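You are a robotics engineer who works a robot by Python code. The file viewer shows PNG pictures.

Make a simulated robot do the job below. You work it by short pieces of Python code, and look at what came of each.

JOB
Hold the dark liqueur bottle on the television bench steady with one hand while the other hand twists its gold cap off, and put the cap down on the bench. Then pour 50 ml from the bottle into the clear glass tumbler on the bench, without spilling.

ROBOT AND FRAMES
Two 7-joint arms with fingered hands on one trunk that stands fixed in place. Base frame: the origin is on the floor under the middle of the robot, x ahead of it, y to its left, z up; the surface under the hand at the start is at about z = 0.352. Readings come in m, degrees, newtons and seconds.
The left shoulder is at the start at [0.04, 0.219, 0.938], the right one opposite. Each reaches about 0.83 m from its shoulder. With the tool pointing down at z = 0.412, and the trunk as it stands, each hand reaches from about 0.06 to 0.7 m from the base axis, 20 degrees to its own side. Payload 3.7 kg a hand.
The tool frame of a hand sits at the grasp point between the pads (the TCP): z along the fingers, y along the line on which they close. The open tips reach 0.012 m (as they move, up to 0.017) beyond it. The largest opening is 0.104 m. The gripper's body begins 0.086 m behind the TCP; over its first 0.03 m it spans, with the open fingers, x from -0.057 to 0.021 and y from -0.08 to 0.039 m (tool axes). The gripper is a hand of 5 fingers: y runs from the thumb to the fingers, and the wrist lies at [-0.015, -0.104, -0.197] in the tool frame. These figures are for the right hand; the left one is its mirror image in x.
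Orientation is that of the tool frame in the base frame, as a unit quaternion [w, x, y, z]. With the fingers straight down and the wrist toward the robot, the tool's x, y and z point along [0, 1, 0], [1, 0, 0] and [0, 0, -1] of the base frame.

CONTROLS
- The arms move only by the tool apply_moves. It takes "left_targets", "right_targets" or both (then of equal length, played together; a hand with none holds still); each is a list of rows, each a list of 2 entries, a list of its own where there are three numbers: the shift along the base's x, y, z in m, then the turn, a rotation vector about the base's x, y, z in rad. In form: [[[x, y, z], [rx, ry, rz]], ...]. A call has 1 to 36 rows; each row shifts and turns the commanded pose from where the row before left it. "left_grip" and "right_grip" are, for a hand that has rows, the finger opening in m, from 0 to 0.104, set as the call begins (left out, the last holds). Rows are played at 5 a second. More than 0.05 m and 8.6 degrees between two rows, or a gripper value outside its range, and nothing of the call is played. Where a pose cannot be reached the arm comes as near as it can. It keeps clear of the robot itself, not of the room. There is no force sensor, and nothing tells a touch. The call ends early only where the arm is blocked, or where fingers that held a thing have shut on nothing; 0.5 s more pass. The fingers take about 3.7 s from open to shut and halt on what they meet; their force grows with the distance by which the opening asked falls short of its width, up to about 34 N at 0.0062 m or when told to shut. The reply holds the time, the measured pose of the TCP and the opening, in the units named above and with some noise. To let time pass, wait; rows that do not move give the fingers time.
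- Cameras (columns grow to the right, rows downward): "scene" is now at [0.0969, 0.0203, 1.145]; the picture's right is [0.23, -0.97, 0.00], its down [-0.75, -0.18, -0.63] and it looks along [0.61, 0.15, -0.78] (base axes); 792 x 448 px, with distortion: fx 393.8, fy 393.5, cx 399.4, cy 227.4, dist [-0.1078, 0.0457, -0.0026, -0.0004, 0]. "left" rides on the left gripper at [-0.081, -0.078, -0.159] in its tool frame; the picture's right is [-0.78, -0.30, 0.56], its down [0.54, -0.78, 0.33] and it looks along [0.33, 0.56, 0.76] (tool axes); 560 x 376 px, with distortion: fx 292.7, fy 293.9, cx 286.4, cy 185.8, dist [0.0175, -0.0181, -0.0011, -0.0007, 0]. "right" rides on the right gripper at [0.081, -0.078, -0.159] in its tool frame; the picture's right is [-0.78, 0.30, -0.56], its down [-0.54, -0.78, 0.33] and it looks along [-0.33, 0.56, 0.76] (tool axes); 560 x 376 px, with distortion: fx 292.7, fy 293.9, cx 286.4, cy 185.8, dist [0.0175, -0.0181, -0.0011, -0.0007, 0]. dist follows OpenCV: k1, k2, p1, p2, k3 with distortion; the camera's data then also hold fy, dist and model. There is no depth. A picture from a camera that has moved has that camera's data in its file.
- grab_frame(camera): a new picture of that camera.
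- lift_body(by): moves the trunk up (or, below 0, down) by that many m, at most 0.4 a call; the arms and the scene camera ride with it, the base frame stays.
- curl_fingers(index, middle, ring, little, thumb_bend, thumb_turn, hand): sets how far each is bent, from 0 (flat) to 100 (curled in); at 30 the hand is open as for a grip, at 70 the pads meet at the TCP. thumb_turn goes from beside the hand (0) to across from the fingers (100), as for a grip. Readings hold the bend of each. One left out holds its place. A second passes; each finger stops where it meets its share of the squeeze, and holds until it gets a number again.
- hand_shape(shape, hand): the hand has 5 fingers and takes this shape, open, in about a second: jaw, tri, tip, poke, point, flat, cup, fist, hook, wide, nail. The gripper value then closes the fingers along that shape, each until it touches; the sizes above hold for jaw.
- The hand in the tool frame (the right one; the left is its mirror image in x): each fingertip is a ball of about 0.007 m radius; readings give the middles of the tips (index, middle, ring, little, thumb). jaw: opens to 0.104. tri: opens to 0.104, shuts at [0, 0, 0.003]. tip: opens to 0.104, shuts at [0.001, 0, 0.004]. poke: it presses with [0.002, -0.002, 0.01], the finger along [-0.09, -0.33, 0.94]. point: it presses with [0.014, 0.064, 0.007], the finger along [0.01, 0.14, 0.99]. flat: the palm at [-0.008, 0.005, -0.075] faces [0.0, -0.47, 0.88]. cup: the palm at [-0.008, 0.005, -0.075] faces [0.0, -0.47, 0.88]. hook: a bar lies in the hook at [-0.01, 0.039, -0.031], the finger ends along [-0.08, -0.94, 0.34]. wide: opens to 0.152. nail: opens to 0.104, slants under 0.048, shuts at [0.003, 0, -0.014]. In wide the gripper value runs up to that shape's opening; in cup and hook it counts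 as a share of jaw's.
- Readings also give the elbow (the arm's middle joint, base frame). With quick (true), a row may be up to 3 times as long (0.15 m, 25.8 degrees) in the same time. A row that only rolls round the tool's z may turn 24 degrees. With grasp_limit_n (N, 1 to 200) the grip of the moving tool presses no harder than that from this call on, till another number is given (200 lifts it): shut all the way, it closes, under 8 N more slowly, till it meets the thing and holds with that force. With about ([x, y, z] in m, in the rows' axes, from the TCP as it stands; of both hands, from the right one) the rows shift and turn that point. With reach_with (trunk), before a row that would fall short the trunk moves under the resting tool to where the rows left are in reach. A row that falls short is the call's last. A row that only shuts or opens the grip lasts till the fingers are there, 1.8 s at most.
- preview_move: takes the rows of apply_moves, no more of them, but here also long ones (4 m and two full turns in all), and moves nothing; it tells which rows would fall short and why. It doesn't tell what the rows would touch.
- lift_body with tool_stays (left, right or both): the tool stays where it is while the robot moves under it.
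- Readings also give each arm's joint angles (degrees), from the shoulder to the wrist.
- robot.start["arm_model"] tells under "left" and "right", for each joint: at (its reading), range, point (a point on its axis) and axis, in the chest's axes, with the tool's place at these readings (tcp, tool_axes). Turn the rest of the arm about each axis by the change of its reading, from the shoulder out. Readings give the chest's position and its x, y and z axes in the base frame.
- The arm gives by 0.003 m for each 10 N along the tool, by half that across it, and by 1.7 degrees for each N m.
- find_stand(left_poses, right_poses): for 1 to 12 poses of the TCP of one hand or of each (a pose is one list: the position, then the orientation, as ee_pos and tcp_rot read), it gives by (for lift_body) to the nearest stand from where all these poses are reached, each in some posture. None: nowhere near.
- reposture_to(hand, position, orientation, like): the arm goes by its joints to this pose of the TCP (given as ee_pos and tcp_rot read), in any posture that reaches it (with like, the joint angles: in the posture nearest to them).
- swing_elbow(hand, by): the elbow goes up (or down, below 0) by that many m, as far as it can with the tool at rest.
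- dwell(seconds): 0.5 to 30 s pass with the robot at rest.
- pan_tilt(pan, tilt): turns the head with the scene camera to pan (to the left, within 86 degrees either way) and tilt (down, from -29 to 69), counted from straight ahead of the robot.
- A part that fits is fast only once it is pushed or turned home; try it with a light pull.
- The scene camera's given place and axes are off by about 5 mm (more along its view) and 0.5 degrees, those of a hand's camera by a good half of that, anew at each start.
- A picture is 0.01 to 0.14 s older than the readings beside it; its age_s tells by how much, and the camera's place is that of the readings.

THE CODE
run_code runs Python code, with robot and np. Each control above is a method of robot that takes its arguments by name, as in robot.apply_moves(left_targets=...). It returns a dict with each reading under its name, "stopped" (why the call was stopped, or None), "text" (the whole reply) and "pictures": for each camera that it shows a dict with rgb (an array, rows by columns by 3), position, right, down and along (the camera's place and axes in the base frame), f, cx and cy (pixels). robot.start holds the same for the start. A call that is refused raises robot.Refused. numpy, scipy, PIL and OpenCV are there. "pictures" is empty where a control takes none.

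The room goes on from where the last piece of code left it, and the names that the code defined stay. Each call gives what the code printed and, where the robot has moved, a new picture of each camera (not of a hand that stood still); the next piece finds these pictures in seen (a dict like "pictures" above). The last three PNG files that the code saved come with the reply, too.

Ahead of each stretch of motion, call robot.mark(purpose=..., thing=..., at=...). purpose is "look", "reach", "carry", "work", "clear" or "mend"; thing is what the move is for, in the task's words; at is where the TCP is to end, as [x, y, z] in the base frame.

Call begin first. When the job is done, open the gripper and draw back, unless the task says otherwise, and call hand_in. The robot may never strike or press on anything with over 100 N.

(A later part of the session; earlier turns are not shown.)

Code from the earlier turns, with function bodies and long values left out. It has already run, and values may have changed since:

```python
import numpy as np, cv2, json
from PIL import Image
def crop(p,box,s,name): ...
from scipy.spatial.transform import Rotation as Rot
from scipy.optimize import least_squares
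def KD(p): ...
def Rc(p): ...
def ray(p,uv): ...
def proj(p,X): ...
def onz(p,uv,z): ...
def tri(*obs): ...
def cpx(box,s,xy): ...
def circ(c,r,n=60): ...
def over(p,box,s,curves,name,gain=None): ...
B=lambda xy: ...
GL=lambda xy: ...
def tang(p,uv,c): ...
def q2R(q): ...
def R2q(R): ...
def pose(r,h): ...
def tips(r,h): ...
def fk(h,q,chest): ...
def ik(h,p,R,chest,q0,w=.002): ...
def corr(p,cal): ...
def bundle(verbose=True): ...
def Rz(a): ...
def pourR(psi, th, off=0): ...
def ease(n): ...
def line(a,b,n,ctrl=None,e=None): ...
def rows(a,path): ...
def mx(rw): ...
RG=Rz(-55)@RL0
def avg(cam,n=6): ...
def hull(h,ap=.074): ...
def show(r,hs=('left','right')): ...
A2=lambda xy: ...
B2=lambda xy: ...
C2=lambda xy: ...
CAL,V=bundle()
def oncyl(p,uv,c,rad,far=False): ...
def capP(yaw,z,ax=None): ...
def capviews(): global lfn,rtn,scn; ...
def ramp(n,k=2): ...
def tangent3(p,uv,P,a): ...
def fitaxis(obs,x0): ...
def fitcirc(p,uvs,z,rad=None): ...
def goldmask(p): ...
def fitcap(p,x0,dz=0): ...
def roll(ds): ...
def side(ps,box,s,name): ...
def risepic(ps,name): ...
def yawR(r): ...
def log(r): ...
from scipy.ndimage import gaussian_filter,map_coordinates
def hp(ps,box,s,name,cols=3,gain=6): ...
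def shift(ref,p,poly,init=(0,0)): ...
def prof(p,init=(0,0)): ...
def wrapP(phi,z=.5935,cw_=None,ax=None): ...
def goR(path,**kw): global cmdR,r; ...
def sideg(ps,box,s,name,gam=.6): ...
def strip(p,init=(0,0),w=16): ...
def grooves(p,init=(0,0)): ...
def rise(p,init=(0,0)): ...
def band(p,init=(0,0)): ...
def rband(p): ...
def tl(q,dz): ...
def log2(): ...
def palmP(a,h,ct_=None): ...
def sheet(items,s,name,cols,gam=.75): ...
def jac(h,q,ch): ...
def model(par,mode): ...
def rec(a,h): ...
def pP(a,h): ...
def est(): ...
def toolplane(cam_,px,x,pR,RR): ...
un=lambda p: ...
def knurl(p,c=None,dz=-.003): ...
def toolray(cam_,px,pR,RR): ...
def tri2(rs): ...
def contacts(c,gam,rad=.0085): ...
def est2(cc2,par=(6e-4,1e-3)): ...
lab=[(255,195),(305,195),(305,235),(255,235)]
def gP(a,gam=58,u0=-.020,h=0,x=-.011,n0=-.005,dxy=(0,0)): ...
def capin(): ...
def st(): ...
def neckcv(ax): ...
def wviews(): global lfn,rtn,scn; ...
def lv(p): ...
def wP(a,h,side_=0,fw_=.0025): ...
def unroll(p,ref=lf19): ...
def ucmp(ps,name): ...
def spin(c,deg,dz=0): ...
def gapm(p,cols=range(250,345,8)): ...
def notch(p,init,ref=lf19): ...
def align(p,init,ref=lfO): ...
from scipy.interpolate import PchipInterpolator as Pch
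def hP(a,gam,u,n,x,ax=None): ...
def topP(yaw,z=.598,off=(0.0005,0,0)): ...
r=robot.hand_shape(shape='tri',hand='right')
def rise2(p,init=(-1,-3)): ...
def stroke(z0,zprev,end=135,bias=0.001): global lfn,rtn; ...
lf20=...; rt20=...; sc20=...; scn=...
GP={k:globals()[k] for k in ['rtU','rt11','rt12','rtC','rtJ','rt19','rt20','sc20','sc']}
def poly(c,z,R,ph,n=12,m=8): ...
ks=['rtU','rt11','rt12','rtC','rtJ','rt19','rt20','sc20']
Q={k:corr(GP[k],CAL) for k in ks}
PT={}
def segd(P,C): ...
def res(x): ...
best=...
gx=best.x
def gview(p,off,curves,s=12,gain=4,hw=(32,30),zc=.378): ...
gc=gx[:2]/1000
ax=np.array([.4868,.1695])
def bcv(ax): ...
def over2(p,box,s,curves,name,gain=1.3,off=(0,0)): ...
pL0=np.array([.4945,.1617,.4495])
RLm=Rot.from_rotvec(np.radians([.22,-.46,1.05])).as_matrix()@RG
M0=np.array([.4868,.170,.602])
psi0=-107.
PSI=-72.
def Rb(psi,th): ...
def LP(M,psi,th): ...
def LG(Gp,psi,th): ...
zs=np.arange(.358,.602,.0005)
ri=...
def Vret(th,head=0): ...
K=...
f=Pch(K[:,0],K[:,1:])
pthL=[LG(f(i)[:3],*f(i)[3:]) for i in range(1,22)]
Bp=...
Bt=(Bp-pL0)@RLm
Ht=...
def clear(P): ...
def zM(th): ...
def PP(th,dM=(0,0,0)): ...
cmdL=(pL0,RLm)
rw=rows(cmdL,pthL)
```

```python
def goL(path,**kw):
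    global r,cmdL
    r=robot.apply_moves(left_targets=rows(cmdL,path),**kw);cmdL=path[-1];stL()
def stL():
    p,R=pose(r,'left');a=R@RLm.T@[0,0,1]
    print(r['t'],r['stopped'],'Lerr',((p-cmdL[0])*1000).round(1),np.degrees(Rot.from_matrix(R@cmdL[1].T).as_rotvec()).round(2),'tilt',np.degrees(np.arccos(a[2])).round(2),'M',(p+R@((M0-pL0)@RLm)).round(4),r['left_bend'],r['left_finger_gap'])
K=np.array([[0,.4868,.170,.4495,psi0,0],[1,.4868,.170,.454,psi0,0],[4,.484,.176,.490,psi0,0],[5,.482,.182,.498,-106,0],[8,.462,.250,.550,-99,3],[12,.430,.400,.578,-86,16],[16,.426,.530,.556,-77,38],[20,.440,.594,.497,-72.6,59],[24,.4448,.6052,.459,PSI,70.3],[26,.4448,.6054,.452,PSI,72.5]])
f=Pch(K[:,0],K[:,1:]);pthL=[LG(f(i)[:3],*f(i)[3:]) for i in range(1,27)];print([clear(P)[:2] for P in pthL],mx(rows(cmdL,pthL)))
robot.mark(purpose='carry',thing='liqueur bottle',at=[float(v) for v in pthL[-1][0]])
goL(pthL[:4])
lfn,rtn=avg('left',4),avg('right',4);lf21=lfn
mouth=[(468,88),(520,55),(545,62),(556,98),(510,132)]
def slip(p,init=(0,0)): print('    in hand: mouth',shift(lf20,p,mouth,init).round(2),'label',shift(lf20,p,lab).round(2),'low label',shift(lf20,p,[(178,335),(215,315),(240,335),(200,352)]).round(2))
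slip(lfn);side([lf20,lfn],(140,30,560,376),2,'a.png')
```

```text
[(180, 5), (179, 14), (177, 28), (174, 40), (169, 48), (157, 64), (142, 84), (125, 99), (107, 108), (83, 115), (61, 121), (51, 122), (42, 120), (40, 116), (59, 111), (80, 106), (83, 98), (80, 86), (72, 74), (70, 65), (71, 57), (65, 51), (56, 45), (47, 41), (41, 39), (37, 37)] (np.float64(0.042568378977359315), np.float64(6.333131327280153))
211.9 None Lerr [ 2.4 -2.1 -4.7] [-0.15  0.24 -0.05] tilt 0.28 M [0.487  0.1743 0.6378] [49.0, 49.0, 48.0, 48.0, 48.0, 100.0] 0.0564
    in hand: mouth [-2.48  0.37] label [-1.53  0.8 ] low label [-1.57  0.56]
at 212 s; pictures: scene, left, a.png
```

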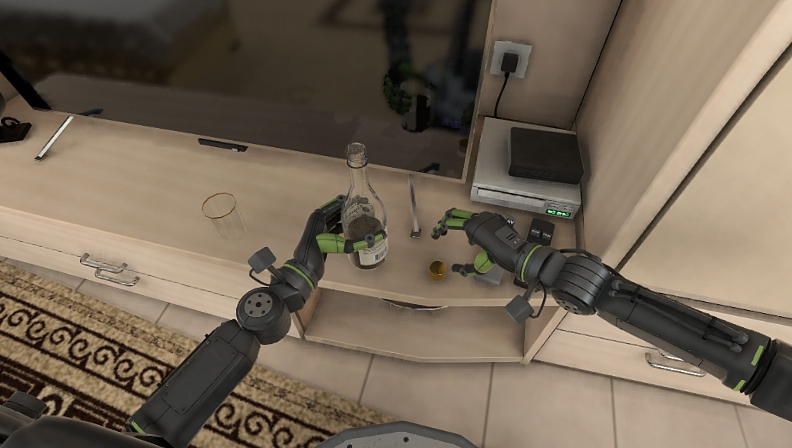

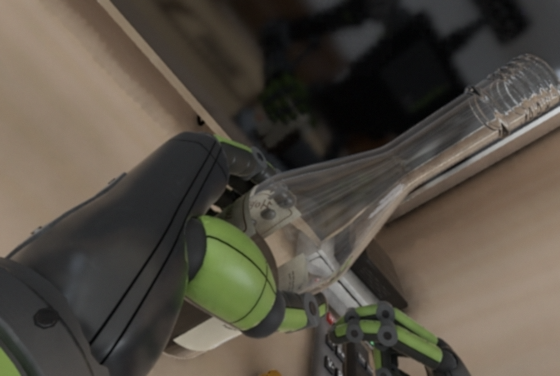

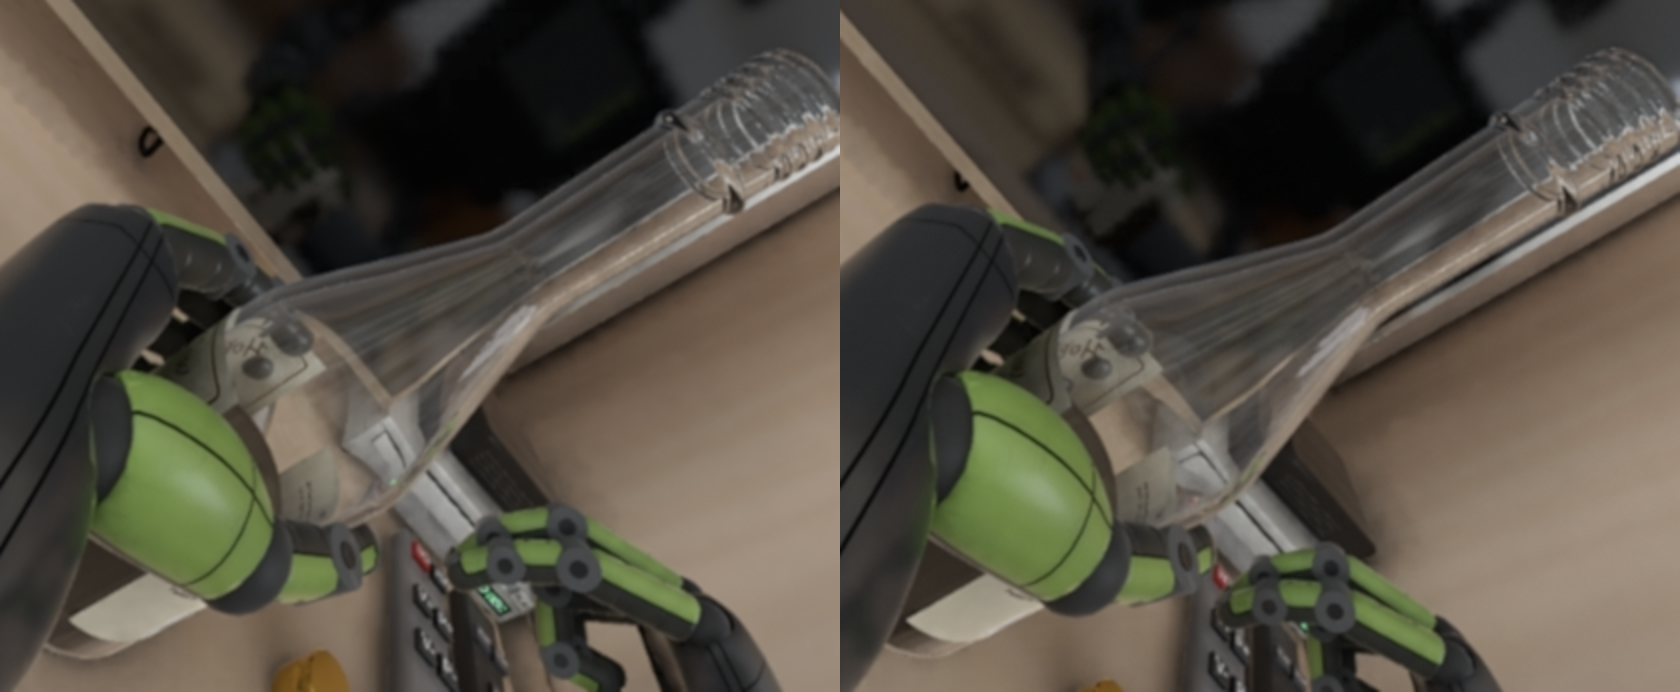

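```python
dM=np.array([-.001,.001,.005])
goL([(p+dM*min(1,(i+1)/5),R) for i,(p,R) in enumerate(pthL[4:])]);show(r,('left',))
def bcurves():
    p,R=pose(r,'left');T=lambda c:p+((c-pL0)@RLm)@R.T
    return [T(circ([*M0[:2],.602],.0125)),T(circ([*M0[:2],.578],.015)),T(circ([*M0[:2],.468],.0365)),T(circ([*M0[:2],.354],.0365)),poly(gc,.4346,.0324,gx[4],m=4)]
def pviews(n=4):
    global scn,lfn,rtn
    scn,lfn,rtn=avg('scene',n),avg('left',2),avg('right',n);c=bcurves()
    a=over2(scn,(110,140,270,260),6,c,None,1.4);b=over2(rtn,(20,0,180,120),6,c,None,1.1)
    Image.fromarray(np.hstack([a,b])).save('a.png');over2(lfn,(140,30,560,376),3,[],'b.png',1.3)
pviews(8);slip(lfn);sc22,rt22,lf22=scn,rtn,lfn
```

```text
217.4 None Lerr [ 0.2 -3.9 -2.7] [-0.05 -0.    0.01] tilt 72.45 M [0.4889 0.4642 0.5003] [50.0, 50.0, 49.0, 50.0, 48.0, 99.0] 0.0564
t 217.4 stopped None
left [0.4538, 0.6039, 0.4489] [0.369, 0.468, 0.753, 0.278] gap 0.0564 bend [50.0, 50.0, 49.0, 50.0, 48.0, 99.0] 
  tips [[-0.007, 0.0333, 0.0038], [0.0116, 0.0337, 0.0042], [0.0279, 0.0347, 0.0001], [0.0417, 0.0364, -0.0132], [-0.0001, -0.0391, 0.0033]] 
  q [-24.6, 55.0, 7.9, 79.9, 69.4, 23.9, 8.4] elbow [-0.0189, 0.4809, 0.6038]
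    in hand: mouth [-5.52 -7.71] label [3.39 0.37] low label [1.76 3.64]
at 217 s; pictures: scene, left, a.png, b.png
```

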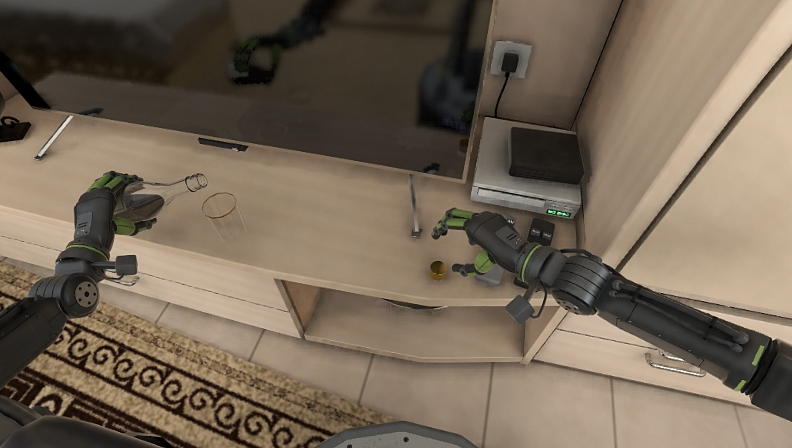

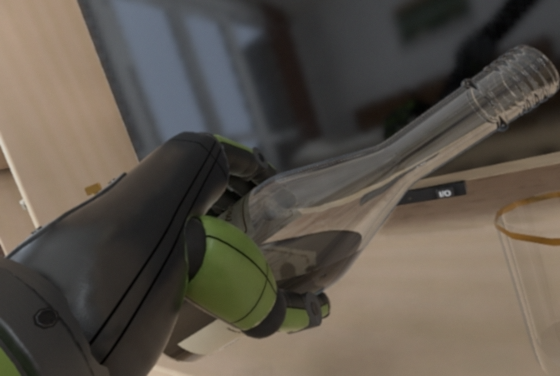

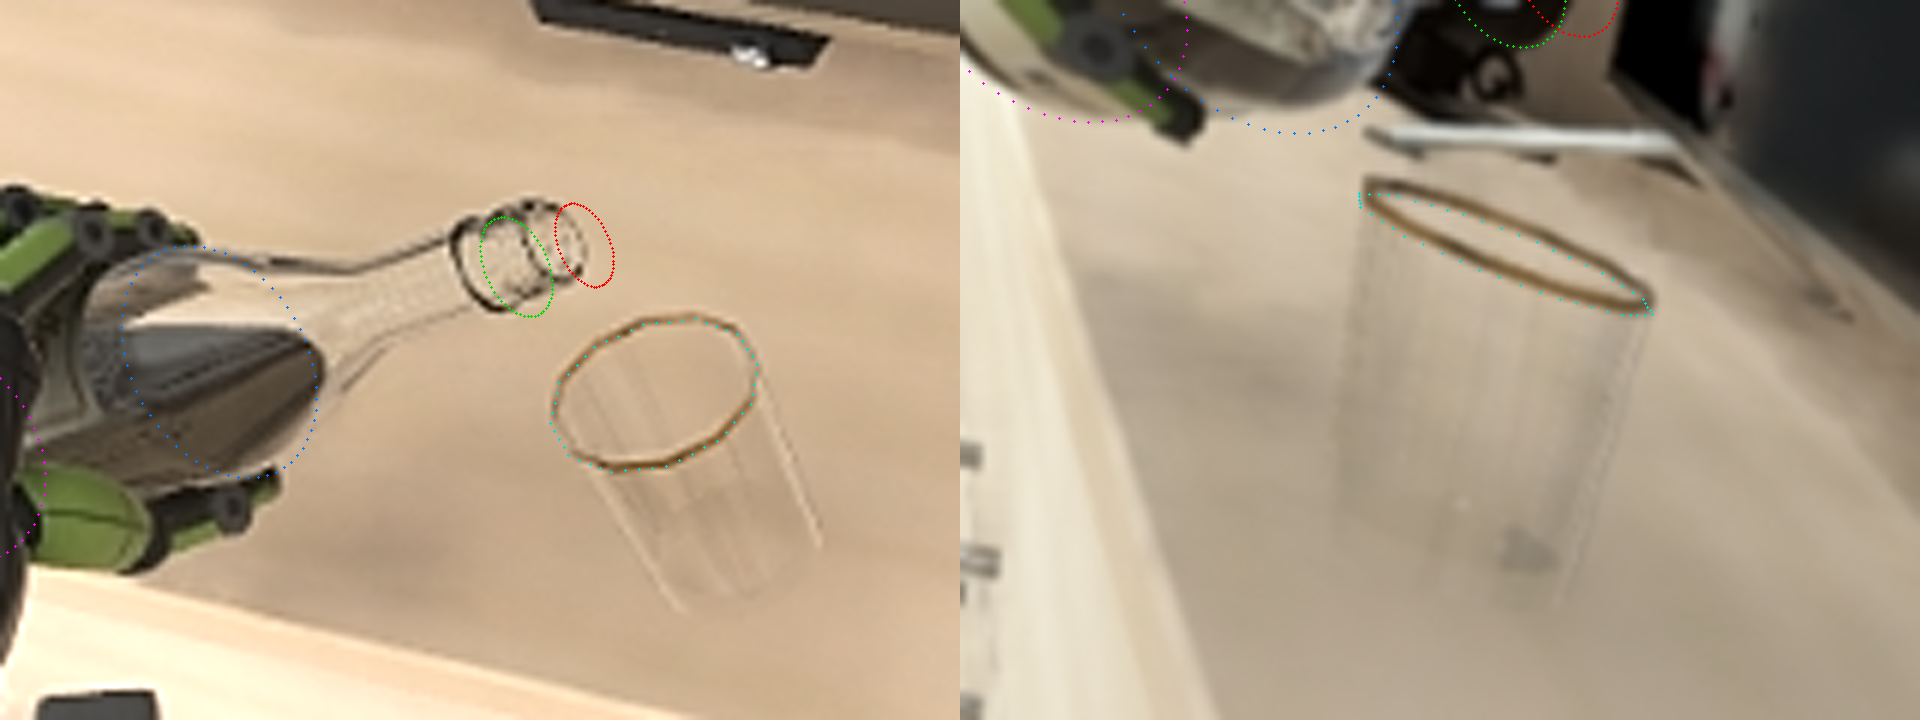

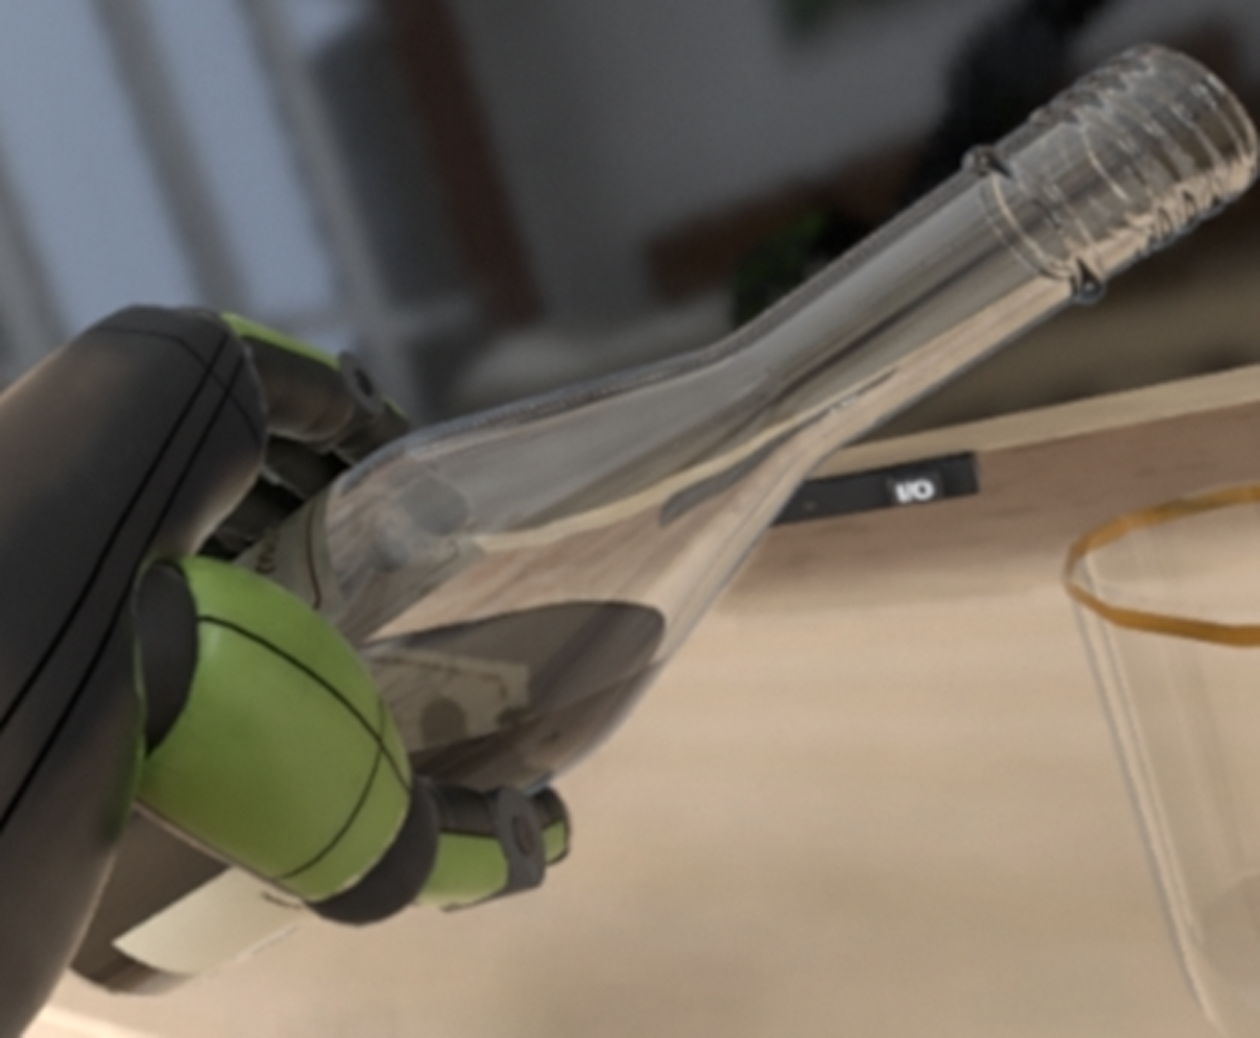

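```python
c=bcurves()
over2(lfn,(380,20,560,280),5,c,'a.png',1.3);over2(scn,(170,160,250,230),12,c+[tips(r,'left')],'b.png',1.4)
over2(scn,(90,160,170,240),10,[tips(r,'left')],'c.png',1.6)
```

```text
at 217 s; pictures: a.png, b.png, c.png
```

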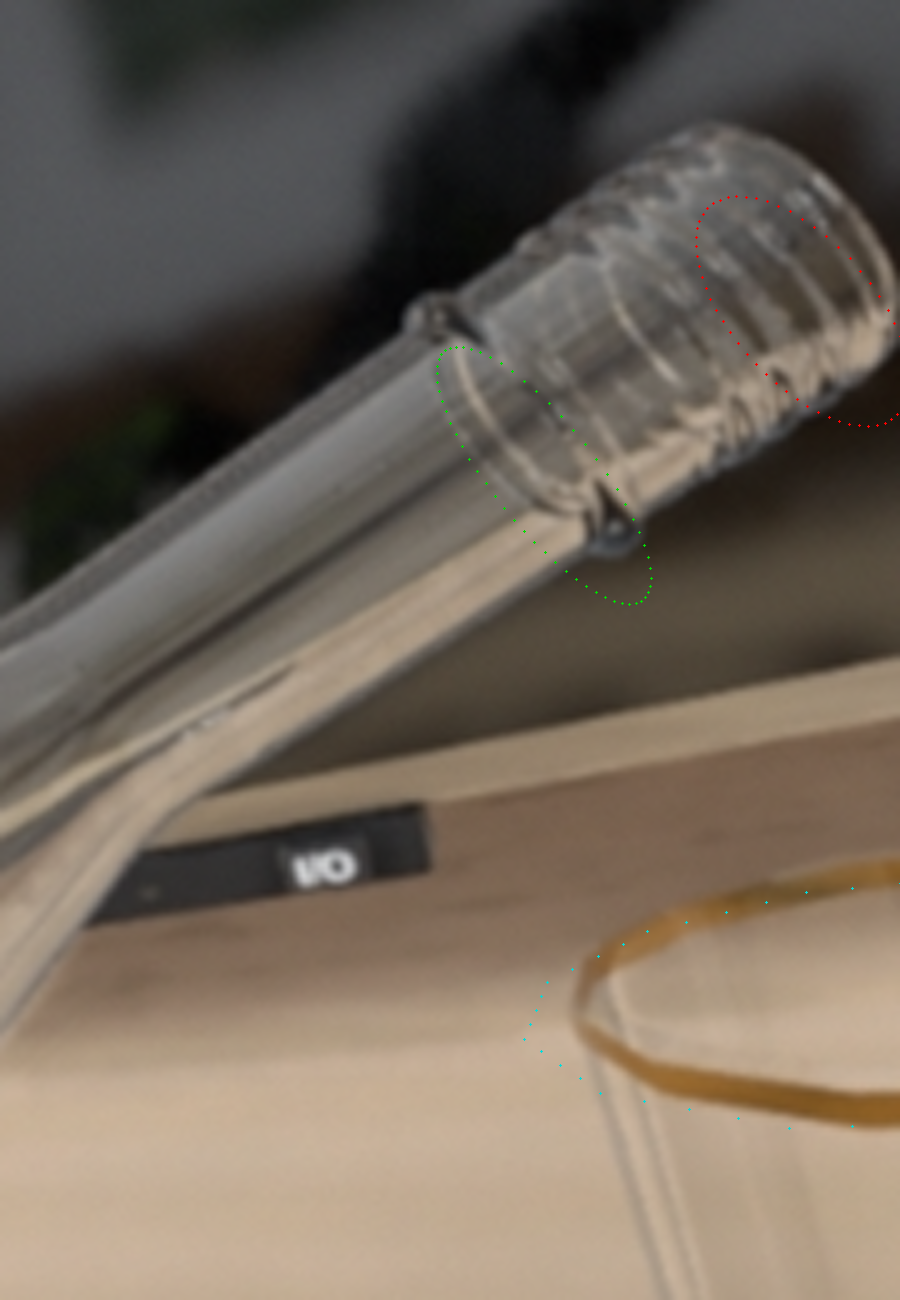

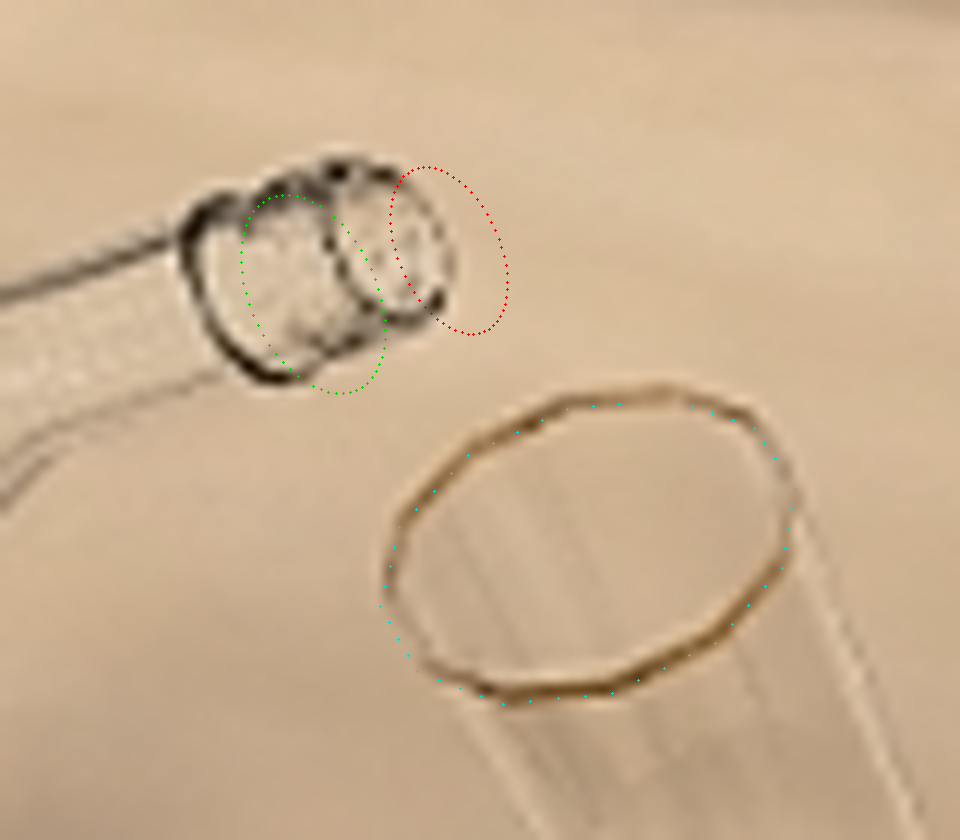

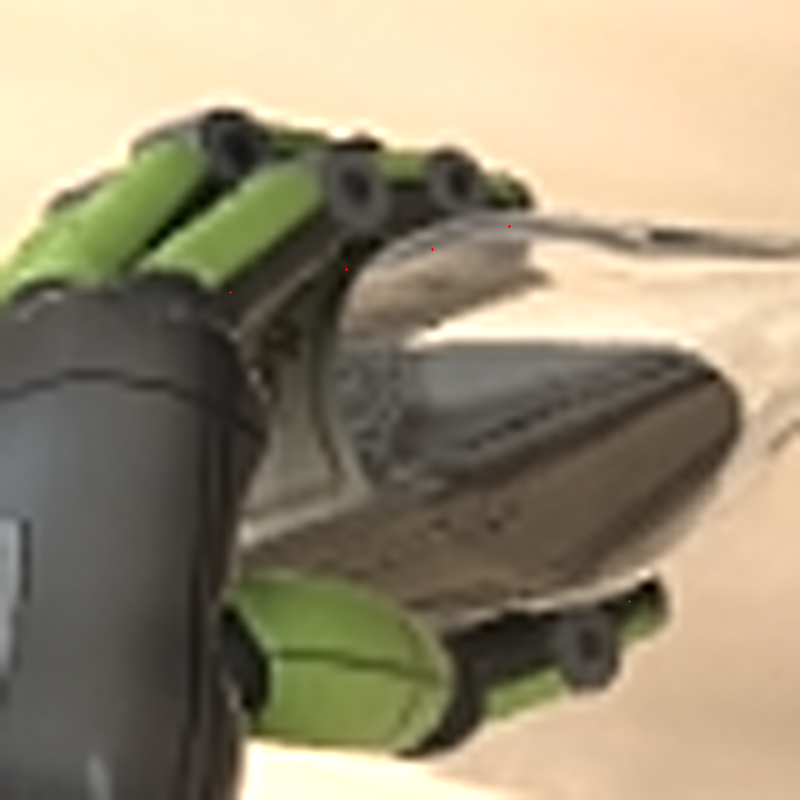

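```python
def rimpts(p,q,w=3,off=(0,0),thr=.82):
    uv=proj(q,circ([*gc,.4346],.0318))+off;f_=p['rgbf'];img=gaussian_filter(f_[...,2]/(f_[...,0]+1),.6) if p['cam']=='left' else f_[...,2]
    tg=np.roll(uv,-1,0)-np.roll(uv,1,0);nr=np.c_[tg[:,1],-tg[:,0]];nr/=np.linalg.norm(nr,axis=1)[:,None]+1e-9;t=np.arange(-w,w+.01,.1);o=[]
    for u,n1 in zip(uv,nr):
        xy=u+t[:,None]*n1
        if xy[:,0].max()>img.shape[1]-1 or xy.min()<0: continue
        v=gaussian_filter(map_coordinates(img,[xy[:,1],xy[:,0]],order=3,mode='nearest'),12 if p['cam']=='left' else 1);i=v.argmin()
        if 4<i<len(t)-5 and v[i]<thr*min(v[0],v[-1]): o.append(xy[i])
    return np.array(o)
RIM=poly(gc,.4346,.0324,gx[4],m=1)
def regoff(p,off=(0,0)):
    q=corr(p,CAL);P=rimpts(p,q,3,off);f=least_squares(lambda x:segd(P,proj(q,RIM)+x),np.array(off)+.01,loss='soft_l1',f_scale=.3);return f.x
def regleft(p,off=(8,-4)):
    q=corr(p,CAL);P=rimpts(p,q,9,off)
    f=least_squares(lambda x:np.r_[segd(P,proj(q,RIM+x/1000)),x/3],[.01,.01,.01],loss='soft_l1',f_scale=1);return f.x/1000,len(P),np.std(f.fun[:-3])
dl,n_l,e_l=regleft(lfn);os_=regoff(scn);or_=regoff(rtn,(0,-1));print(dl,n_l,e_l,os_,or_)
def wray(p,px,sh=np.zeros(3)):
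    o,v=ray(corr(p,CAL),px);return np.array(o)-sh,np.array(v)/np.linalg.norm(v)
bead,er=tri2([wray(lfn,(380+522/5,20+424/5),dl),wray(scn,np.array([170+252/12,160+288/12])-.5-os_)]);print(bead,er,c[1].mean(0),bead-c[1].mean(0))
lip,er=tri2([wray(lfn,(380+790/5,20+246/5),dl),wray(scn,np.array([170+388/12,160+243/12])-.5-os_)]);print(lip,er,c[0].mean(0),lip-c[0].mean(0))
```

```text
[ 0.0007 -0.0045  0.001 ] 22 0.2545443692600532 [ 0.2109 -0.5129] [ 0.22  -1.645]
[0.4757 0.4908 0.4976] [np.float64(0.0003), np.float64(0.0003)] [0.4821 0.4861 0.4931] [-0.0064  0.0047  0.0045]
[0.4827 0.4689 0.5052] [np.float64(0.0003), np.float64(0.0003)] [0.4891 0.4643 0.5004] [-0.0065  0.0046  0.0049]
at 217 s; pictures: none, as the robot has not moved
```

```python
dM=np.array([.0055,-.002,.001]);eb=bead-c[1].mean(0)
robot.mark(purpose='work',thing='pour 50 ml into the tumbler',at=[float(v) for v in PP(91,dM)[0]])
goL([PP(t,dM-(dM-np.array([-.001,.001,.005]))*s) for t,s in ((73.5,.8),(75.5,.5),(78,.25),(80.3,.1),(82.2,0),(83.4,0),(84,0))])
def bcurves():
    p,R=pose(r,'left');T=lambda c:p+eb+((c-pL0)@RLm)@R.T
    return [T(circ([*M0[:2],.602],.0125))[::3],T(circ([*M0[:2],.578],.015))[::3],np.array([[*gc,z] for z in np.arange(.36,.47,.01)])]
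def pviews(n=4):
    global scn,lfn,rtn
    scn,lfn,rtn=avg('scene',n),avg('left',1),avg('right',n);c=bcurves()
    a=over2(scn,(130,160,260,255),7,c,None,1.4,os_);b=over2(rtn,(40,10,170,105),7,c,None,1.1,or_)
    Image.fromarray(np.hstack([a,b])).save('a.png');over2(lfn,(200,20,560,376),3,[],'b.png',1.3)
pviews(8);slip(lfn,(-5,-7));sc23,rt23,lf23=scn,rtn,lfn
```

```text
218.9 None Lerr [ 0.7 -1.8 -3. ] [-0.34  0.15 -0.11] tilt 83.72 M [0.4957 0.4633 0.4652] [50.0, 50.0, 49.0, 49.0, 47.0, 100.0] 0.0564
    in hand: mouth [-4.21 -5.33] label [3.49 1.43] low label [2.53 1.56]
at 219 s; pictures: scene, left, a.png, b.png
```

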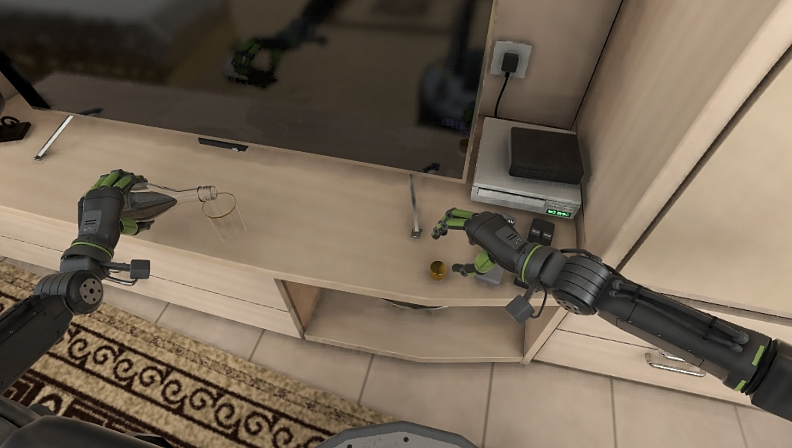

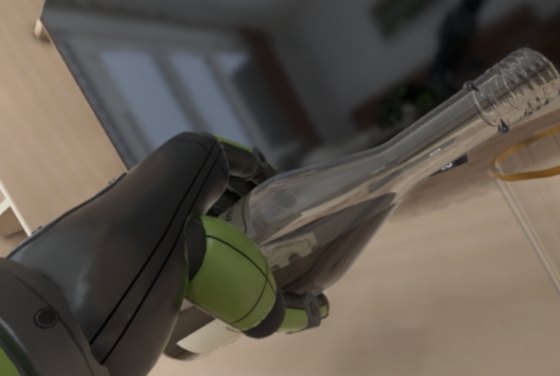

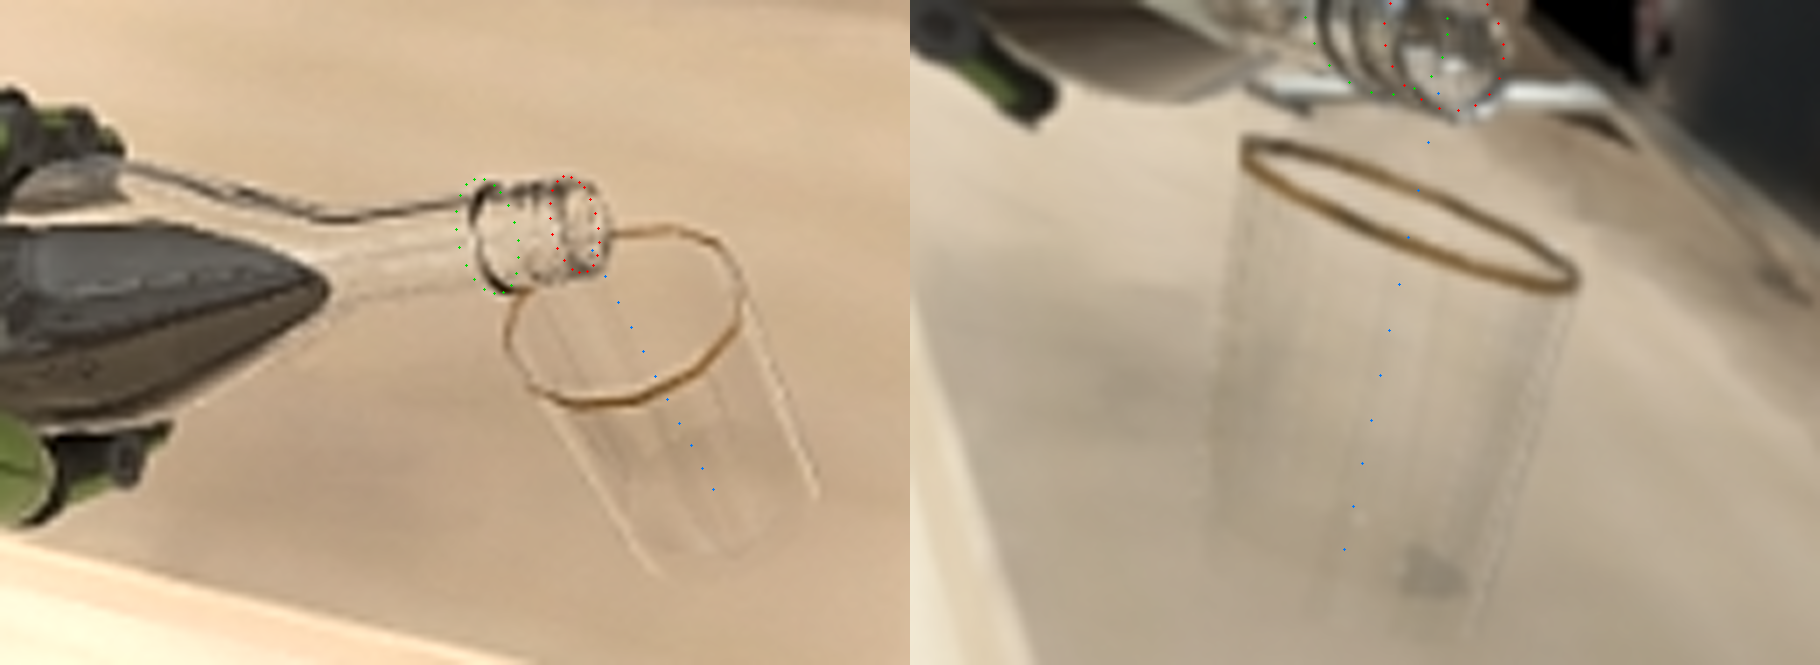

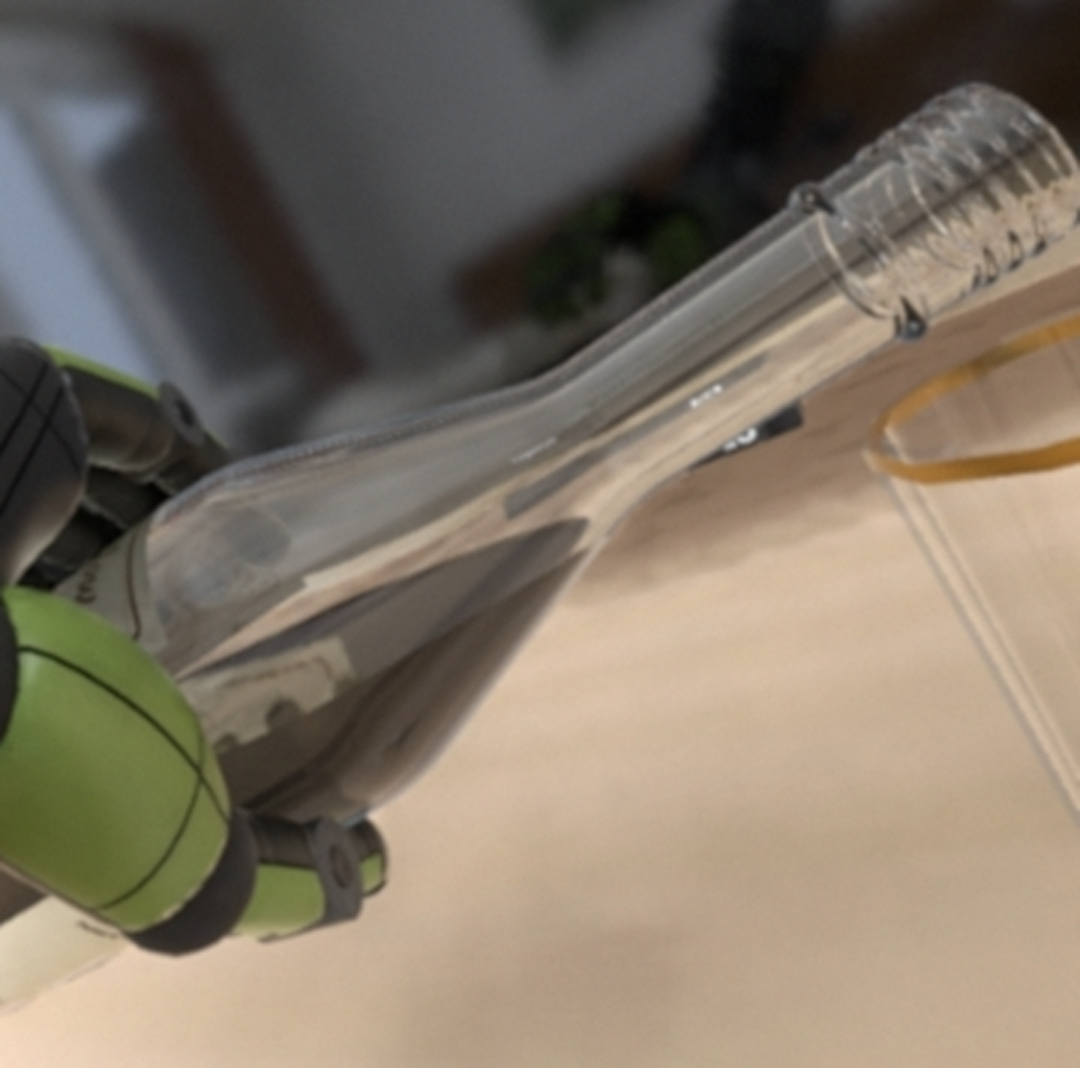

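```python
dM=np.array([.005,-.002,-.001])
goL([PP(t,dM+[0,0,s]) for t,s in ((84.6,.0017),(85.7,.001),(86.8,.0005),(87.7,0),(88.3,0),(88.6,0))])
pviews(2);slip(lfn,(-4,-4))
```

```text
220.4 None Lerr [ 0.4 -0.2 -0.8] [-0.2  -0.12  0.02] tilt 88.37 M [0.4952 0.4648 0.4606] [50.0, 50.0, 49.0, 50.0, 48.0, 99.0] 0.0559
    in hand: mouth [ -8.48 -13.29] label [-1.67  0.5 ] low label [7.56 2.74]
at 221 s; pictures: scene, left, a.png, b.png
```

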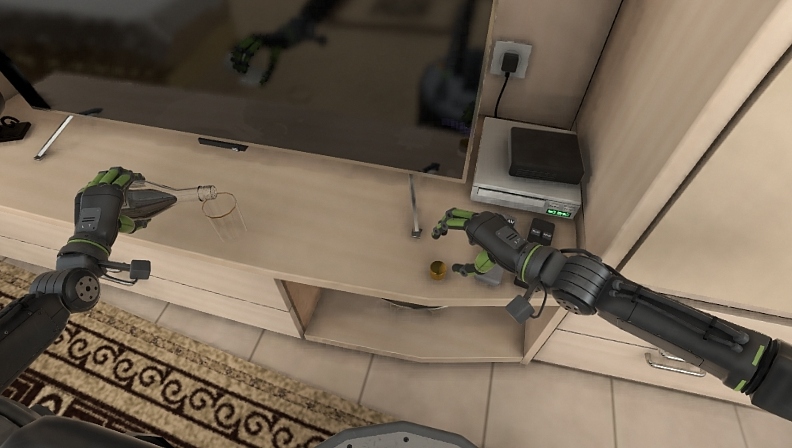

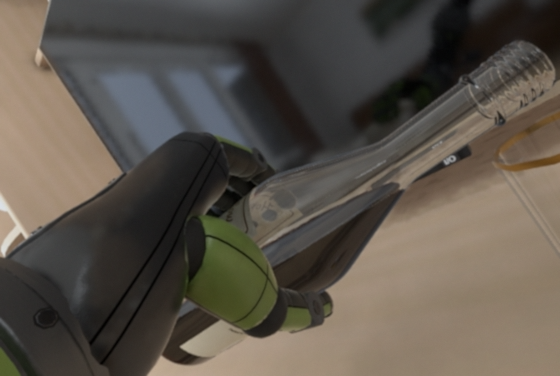

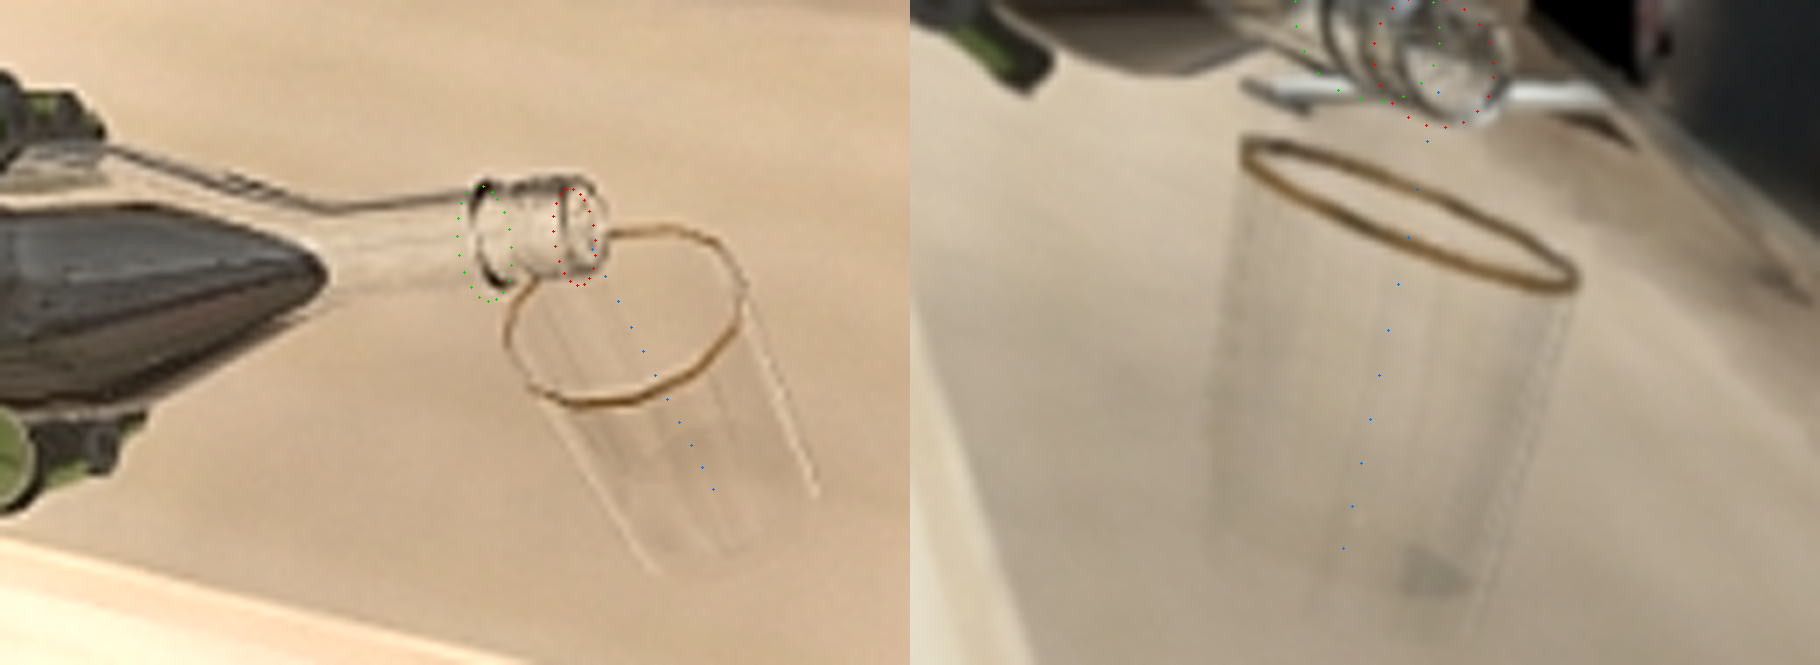

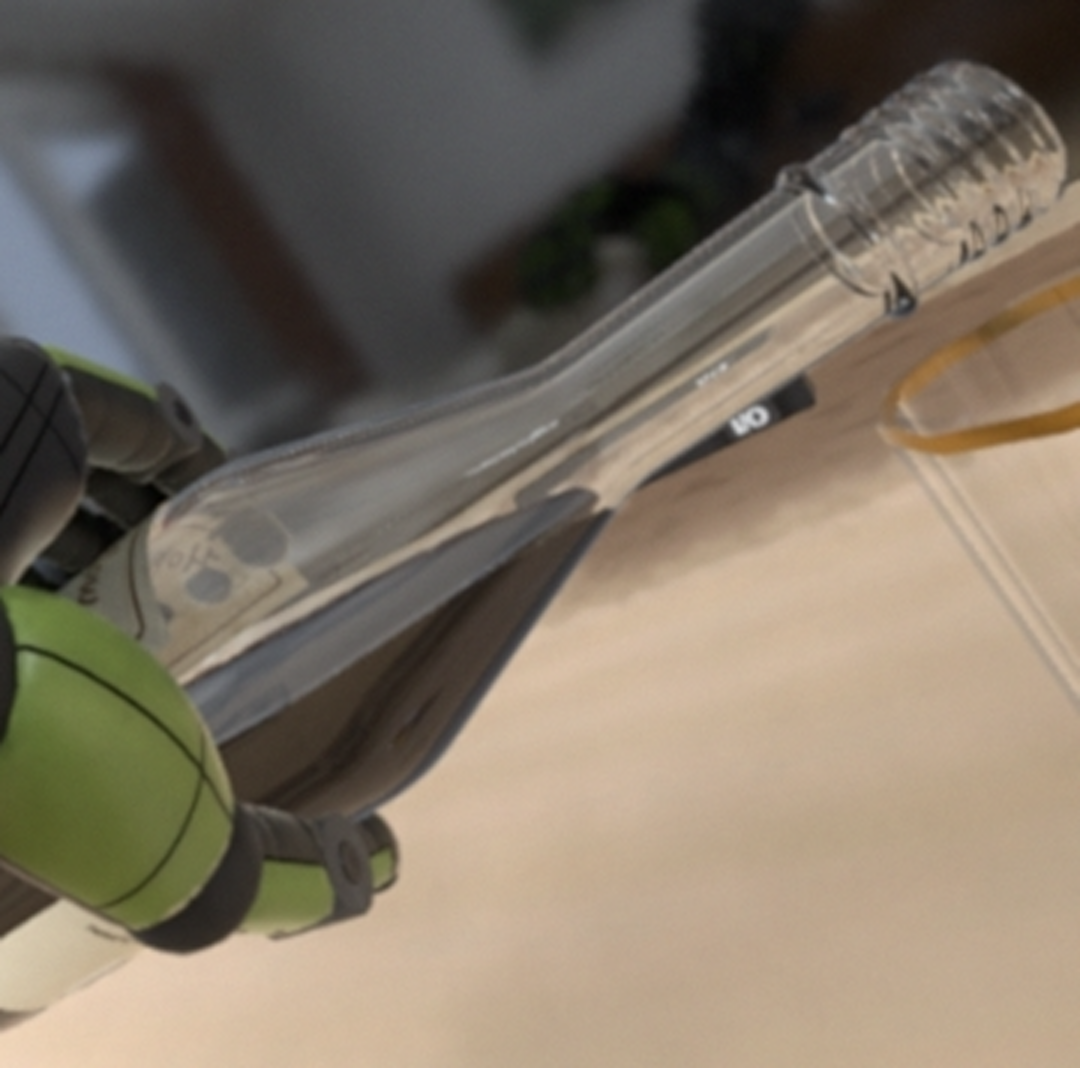

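```python
print(os_,or_,gc,dM,PSI)
pviews(4)
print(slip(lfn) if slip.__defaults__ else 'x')
```

```text
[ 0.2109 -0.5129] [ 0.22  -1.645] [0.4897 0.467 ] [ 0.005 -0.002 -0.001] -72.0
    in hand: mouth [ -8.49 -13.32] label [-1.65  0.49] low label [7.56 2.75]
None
at 221 s; pictures: a.png, b.png
```

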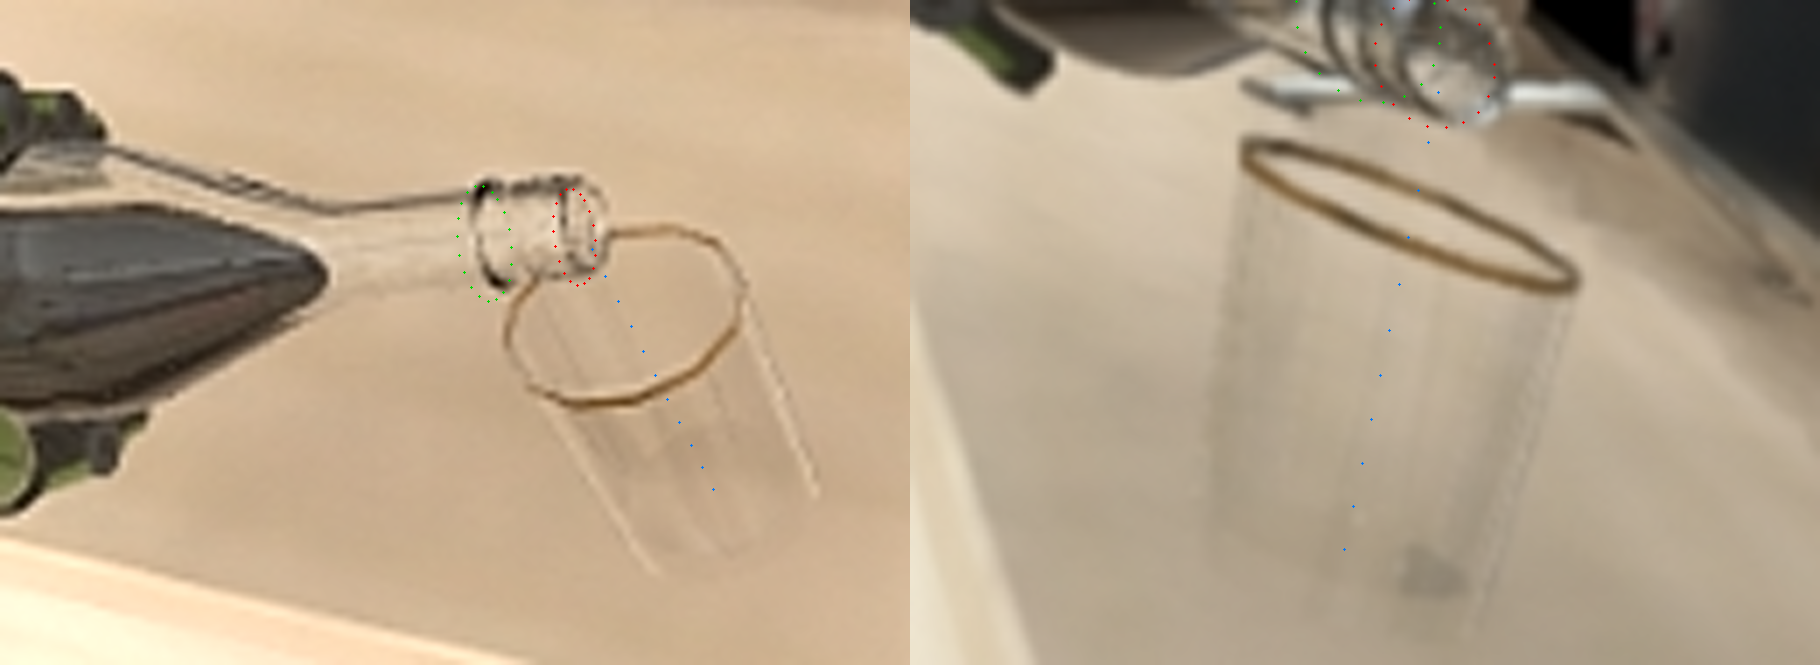

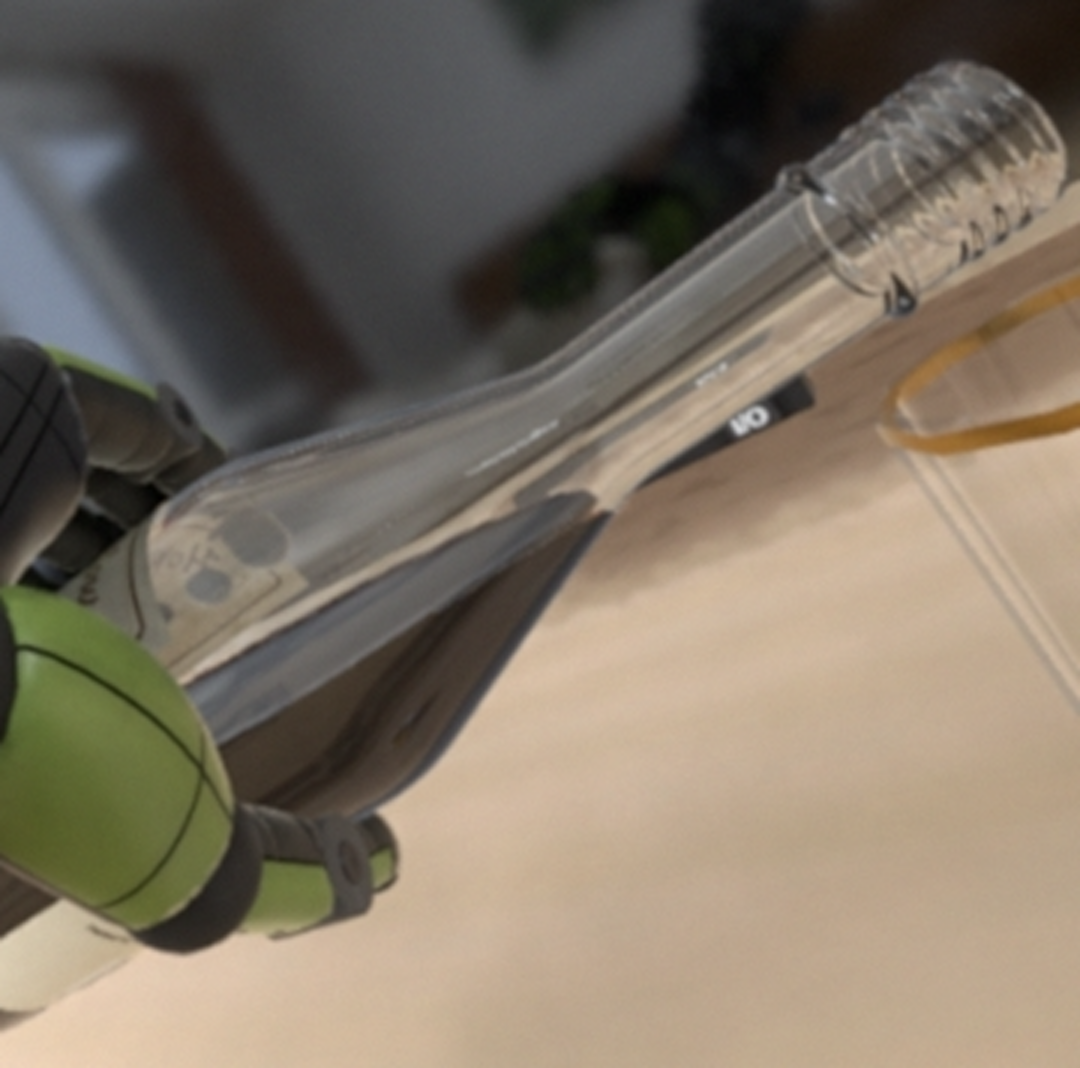

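```python
scE,rtE=avg('scene',8),avg('right',8)
robot.mark(purpose='work',thing='pour 50 ml from the bottle into the tumbler',at=[float(v) for v in PP(92,dM)[0]])
goL([PP(t,dM) for t in (89.3,90.0)])
pviews(3);slip(lfn,(-8,-13))
```

```text
221.8 None Lerr [ 0.1 -1.2 -0.8] [-0.36  0.18  0.02] tilt 89.71 M [0.4949 0.4638 0.4604] [50.0, 50.0, 49.0, 50.0, 48.0, 98.0] 0.0559
    in hand: mouth [ -8.59 -14.06] label [-2.14  0.44] low label [7.53 2.71]
at 222 s; pictures: scene, left, a.png, b.png
```

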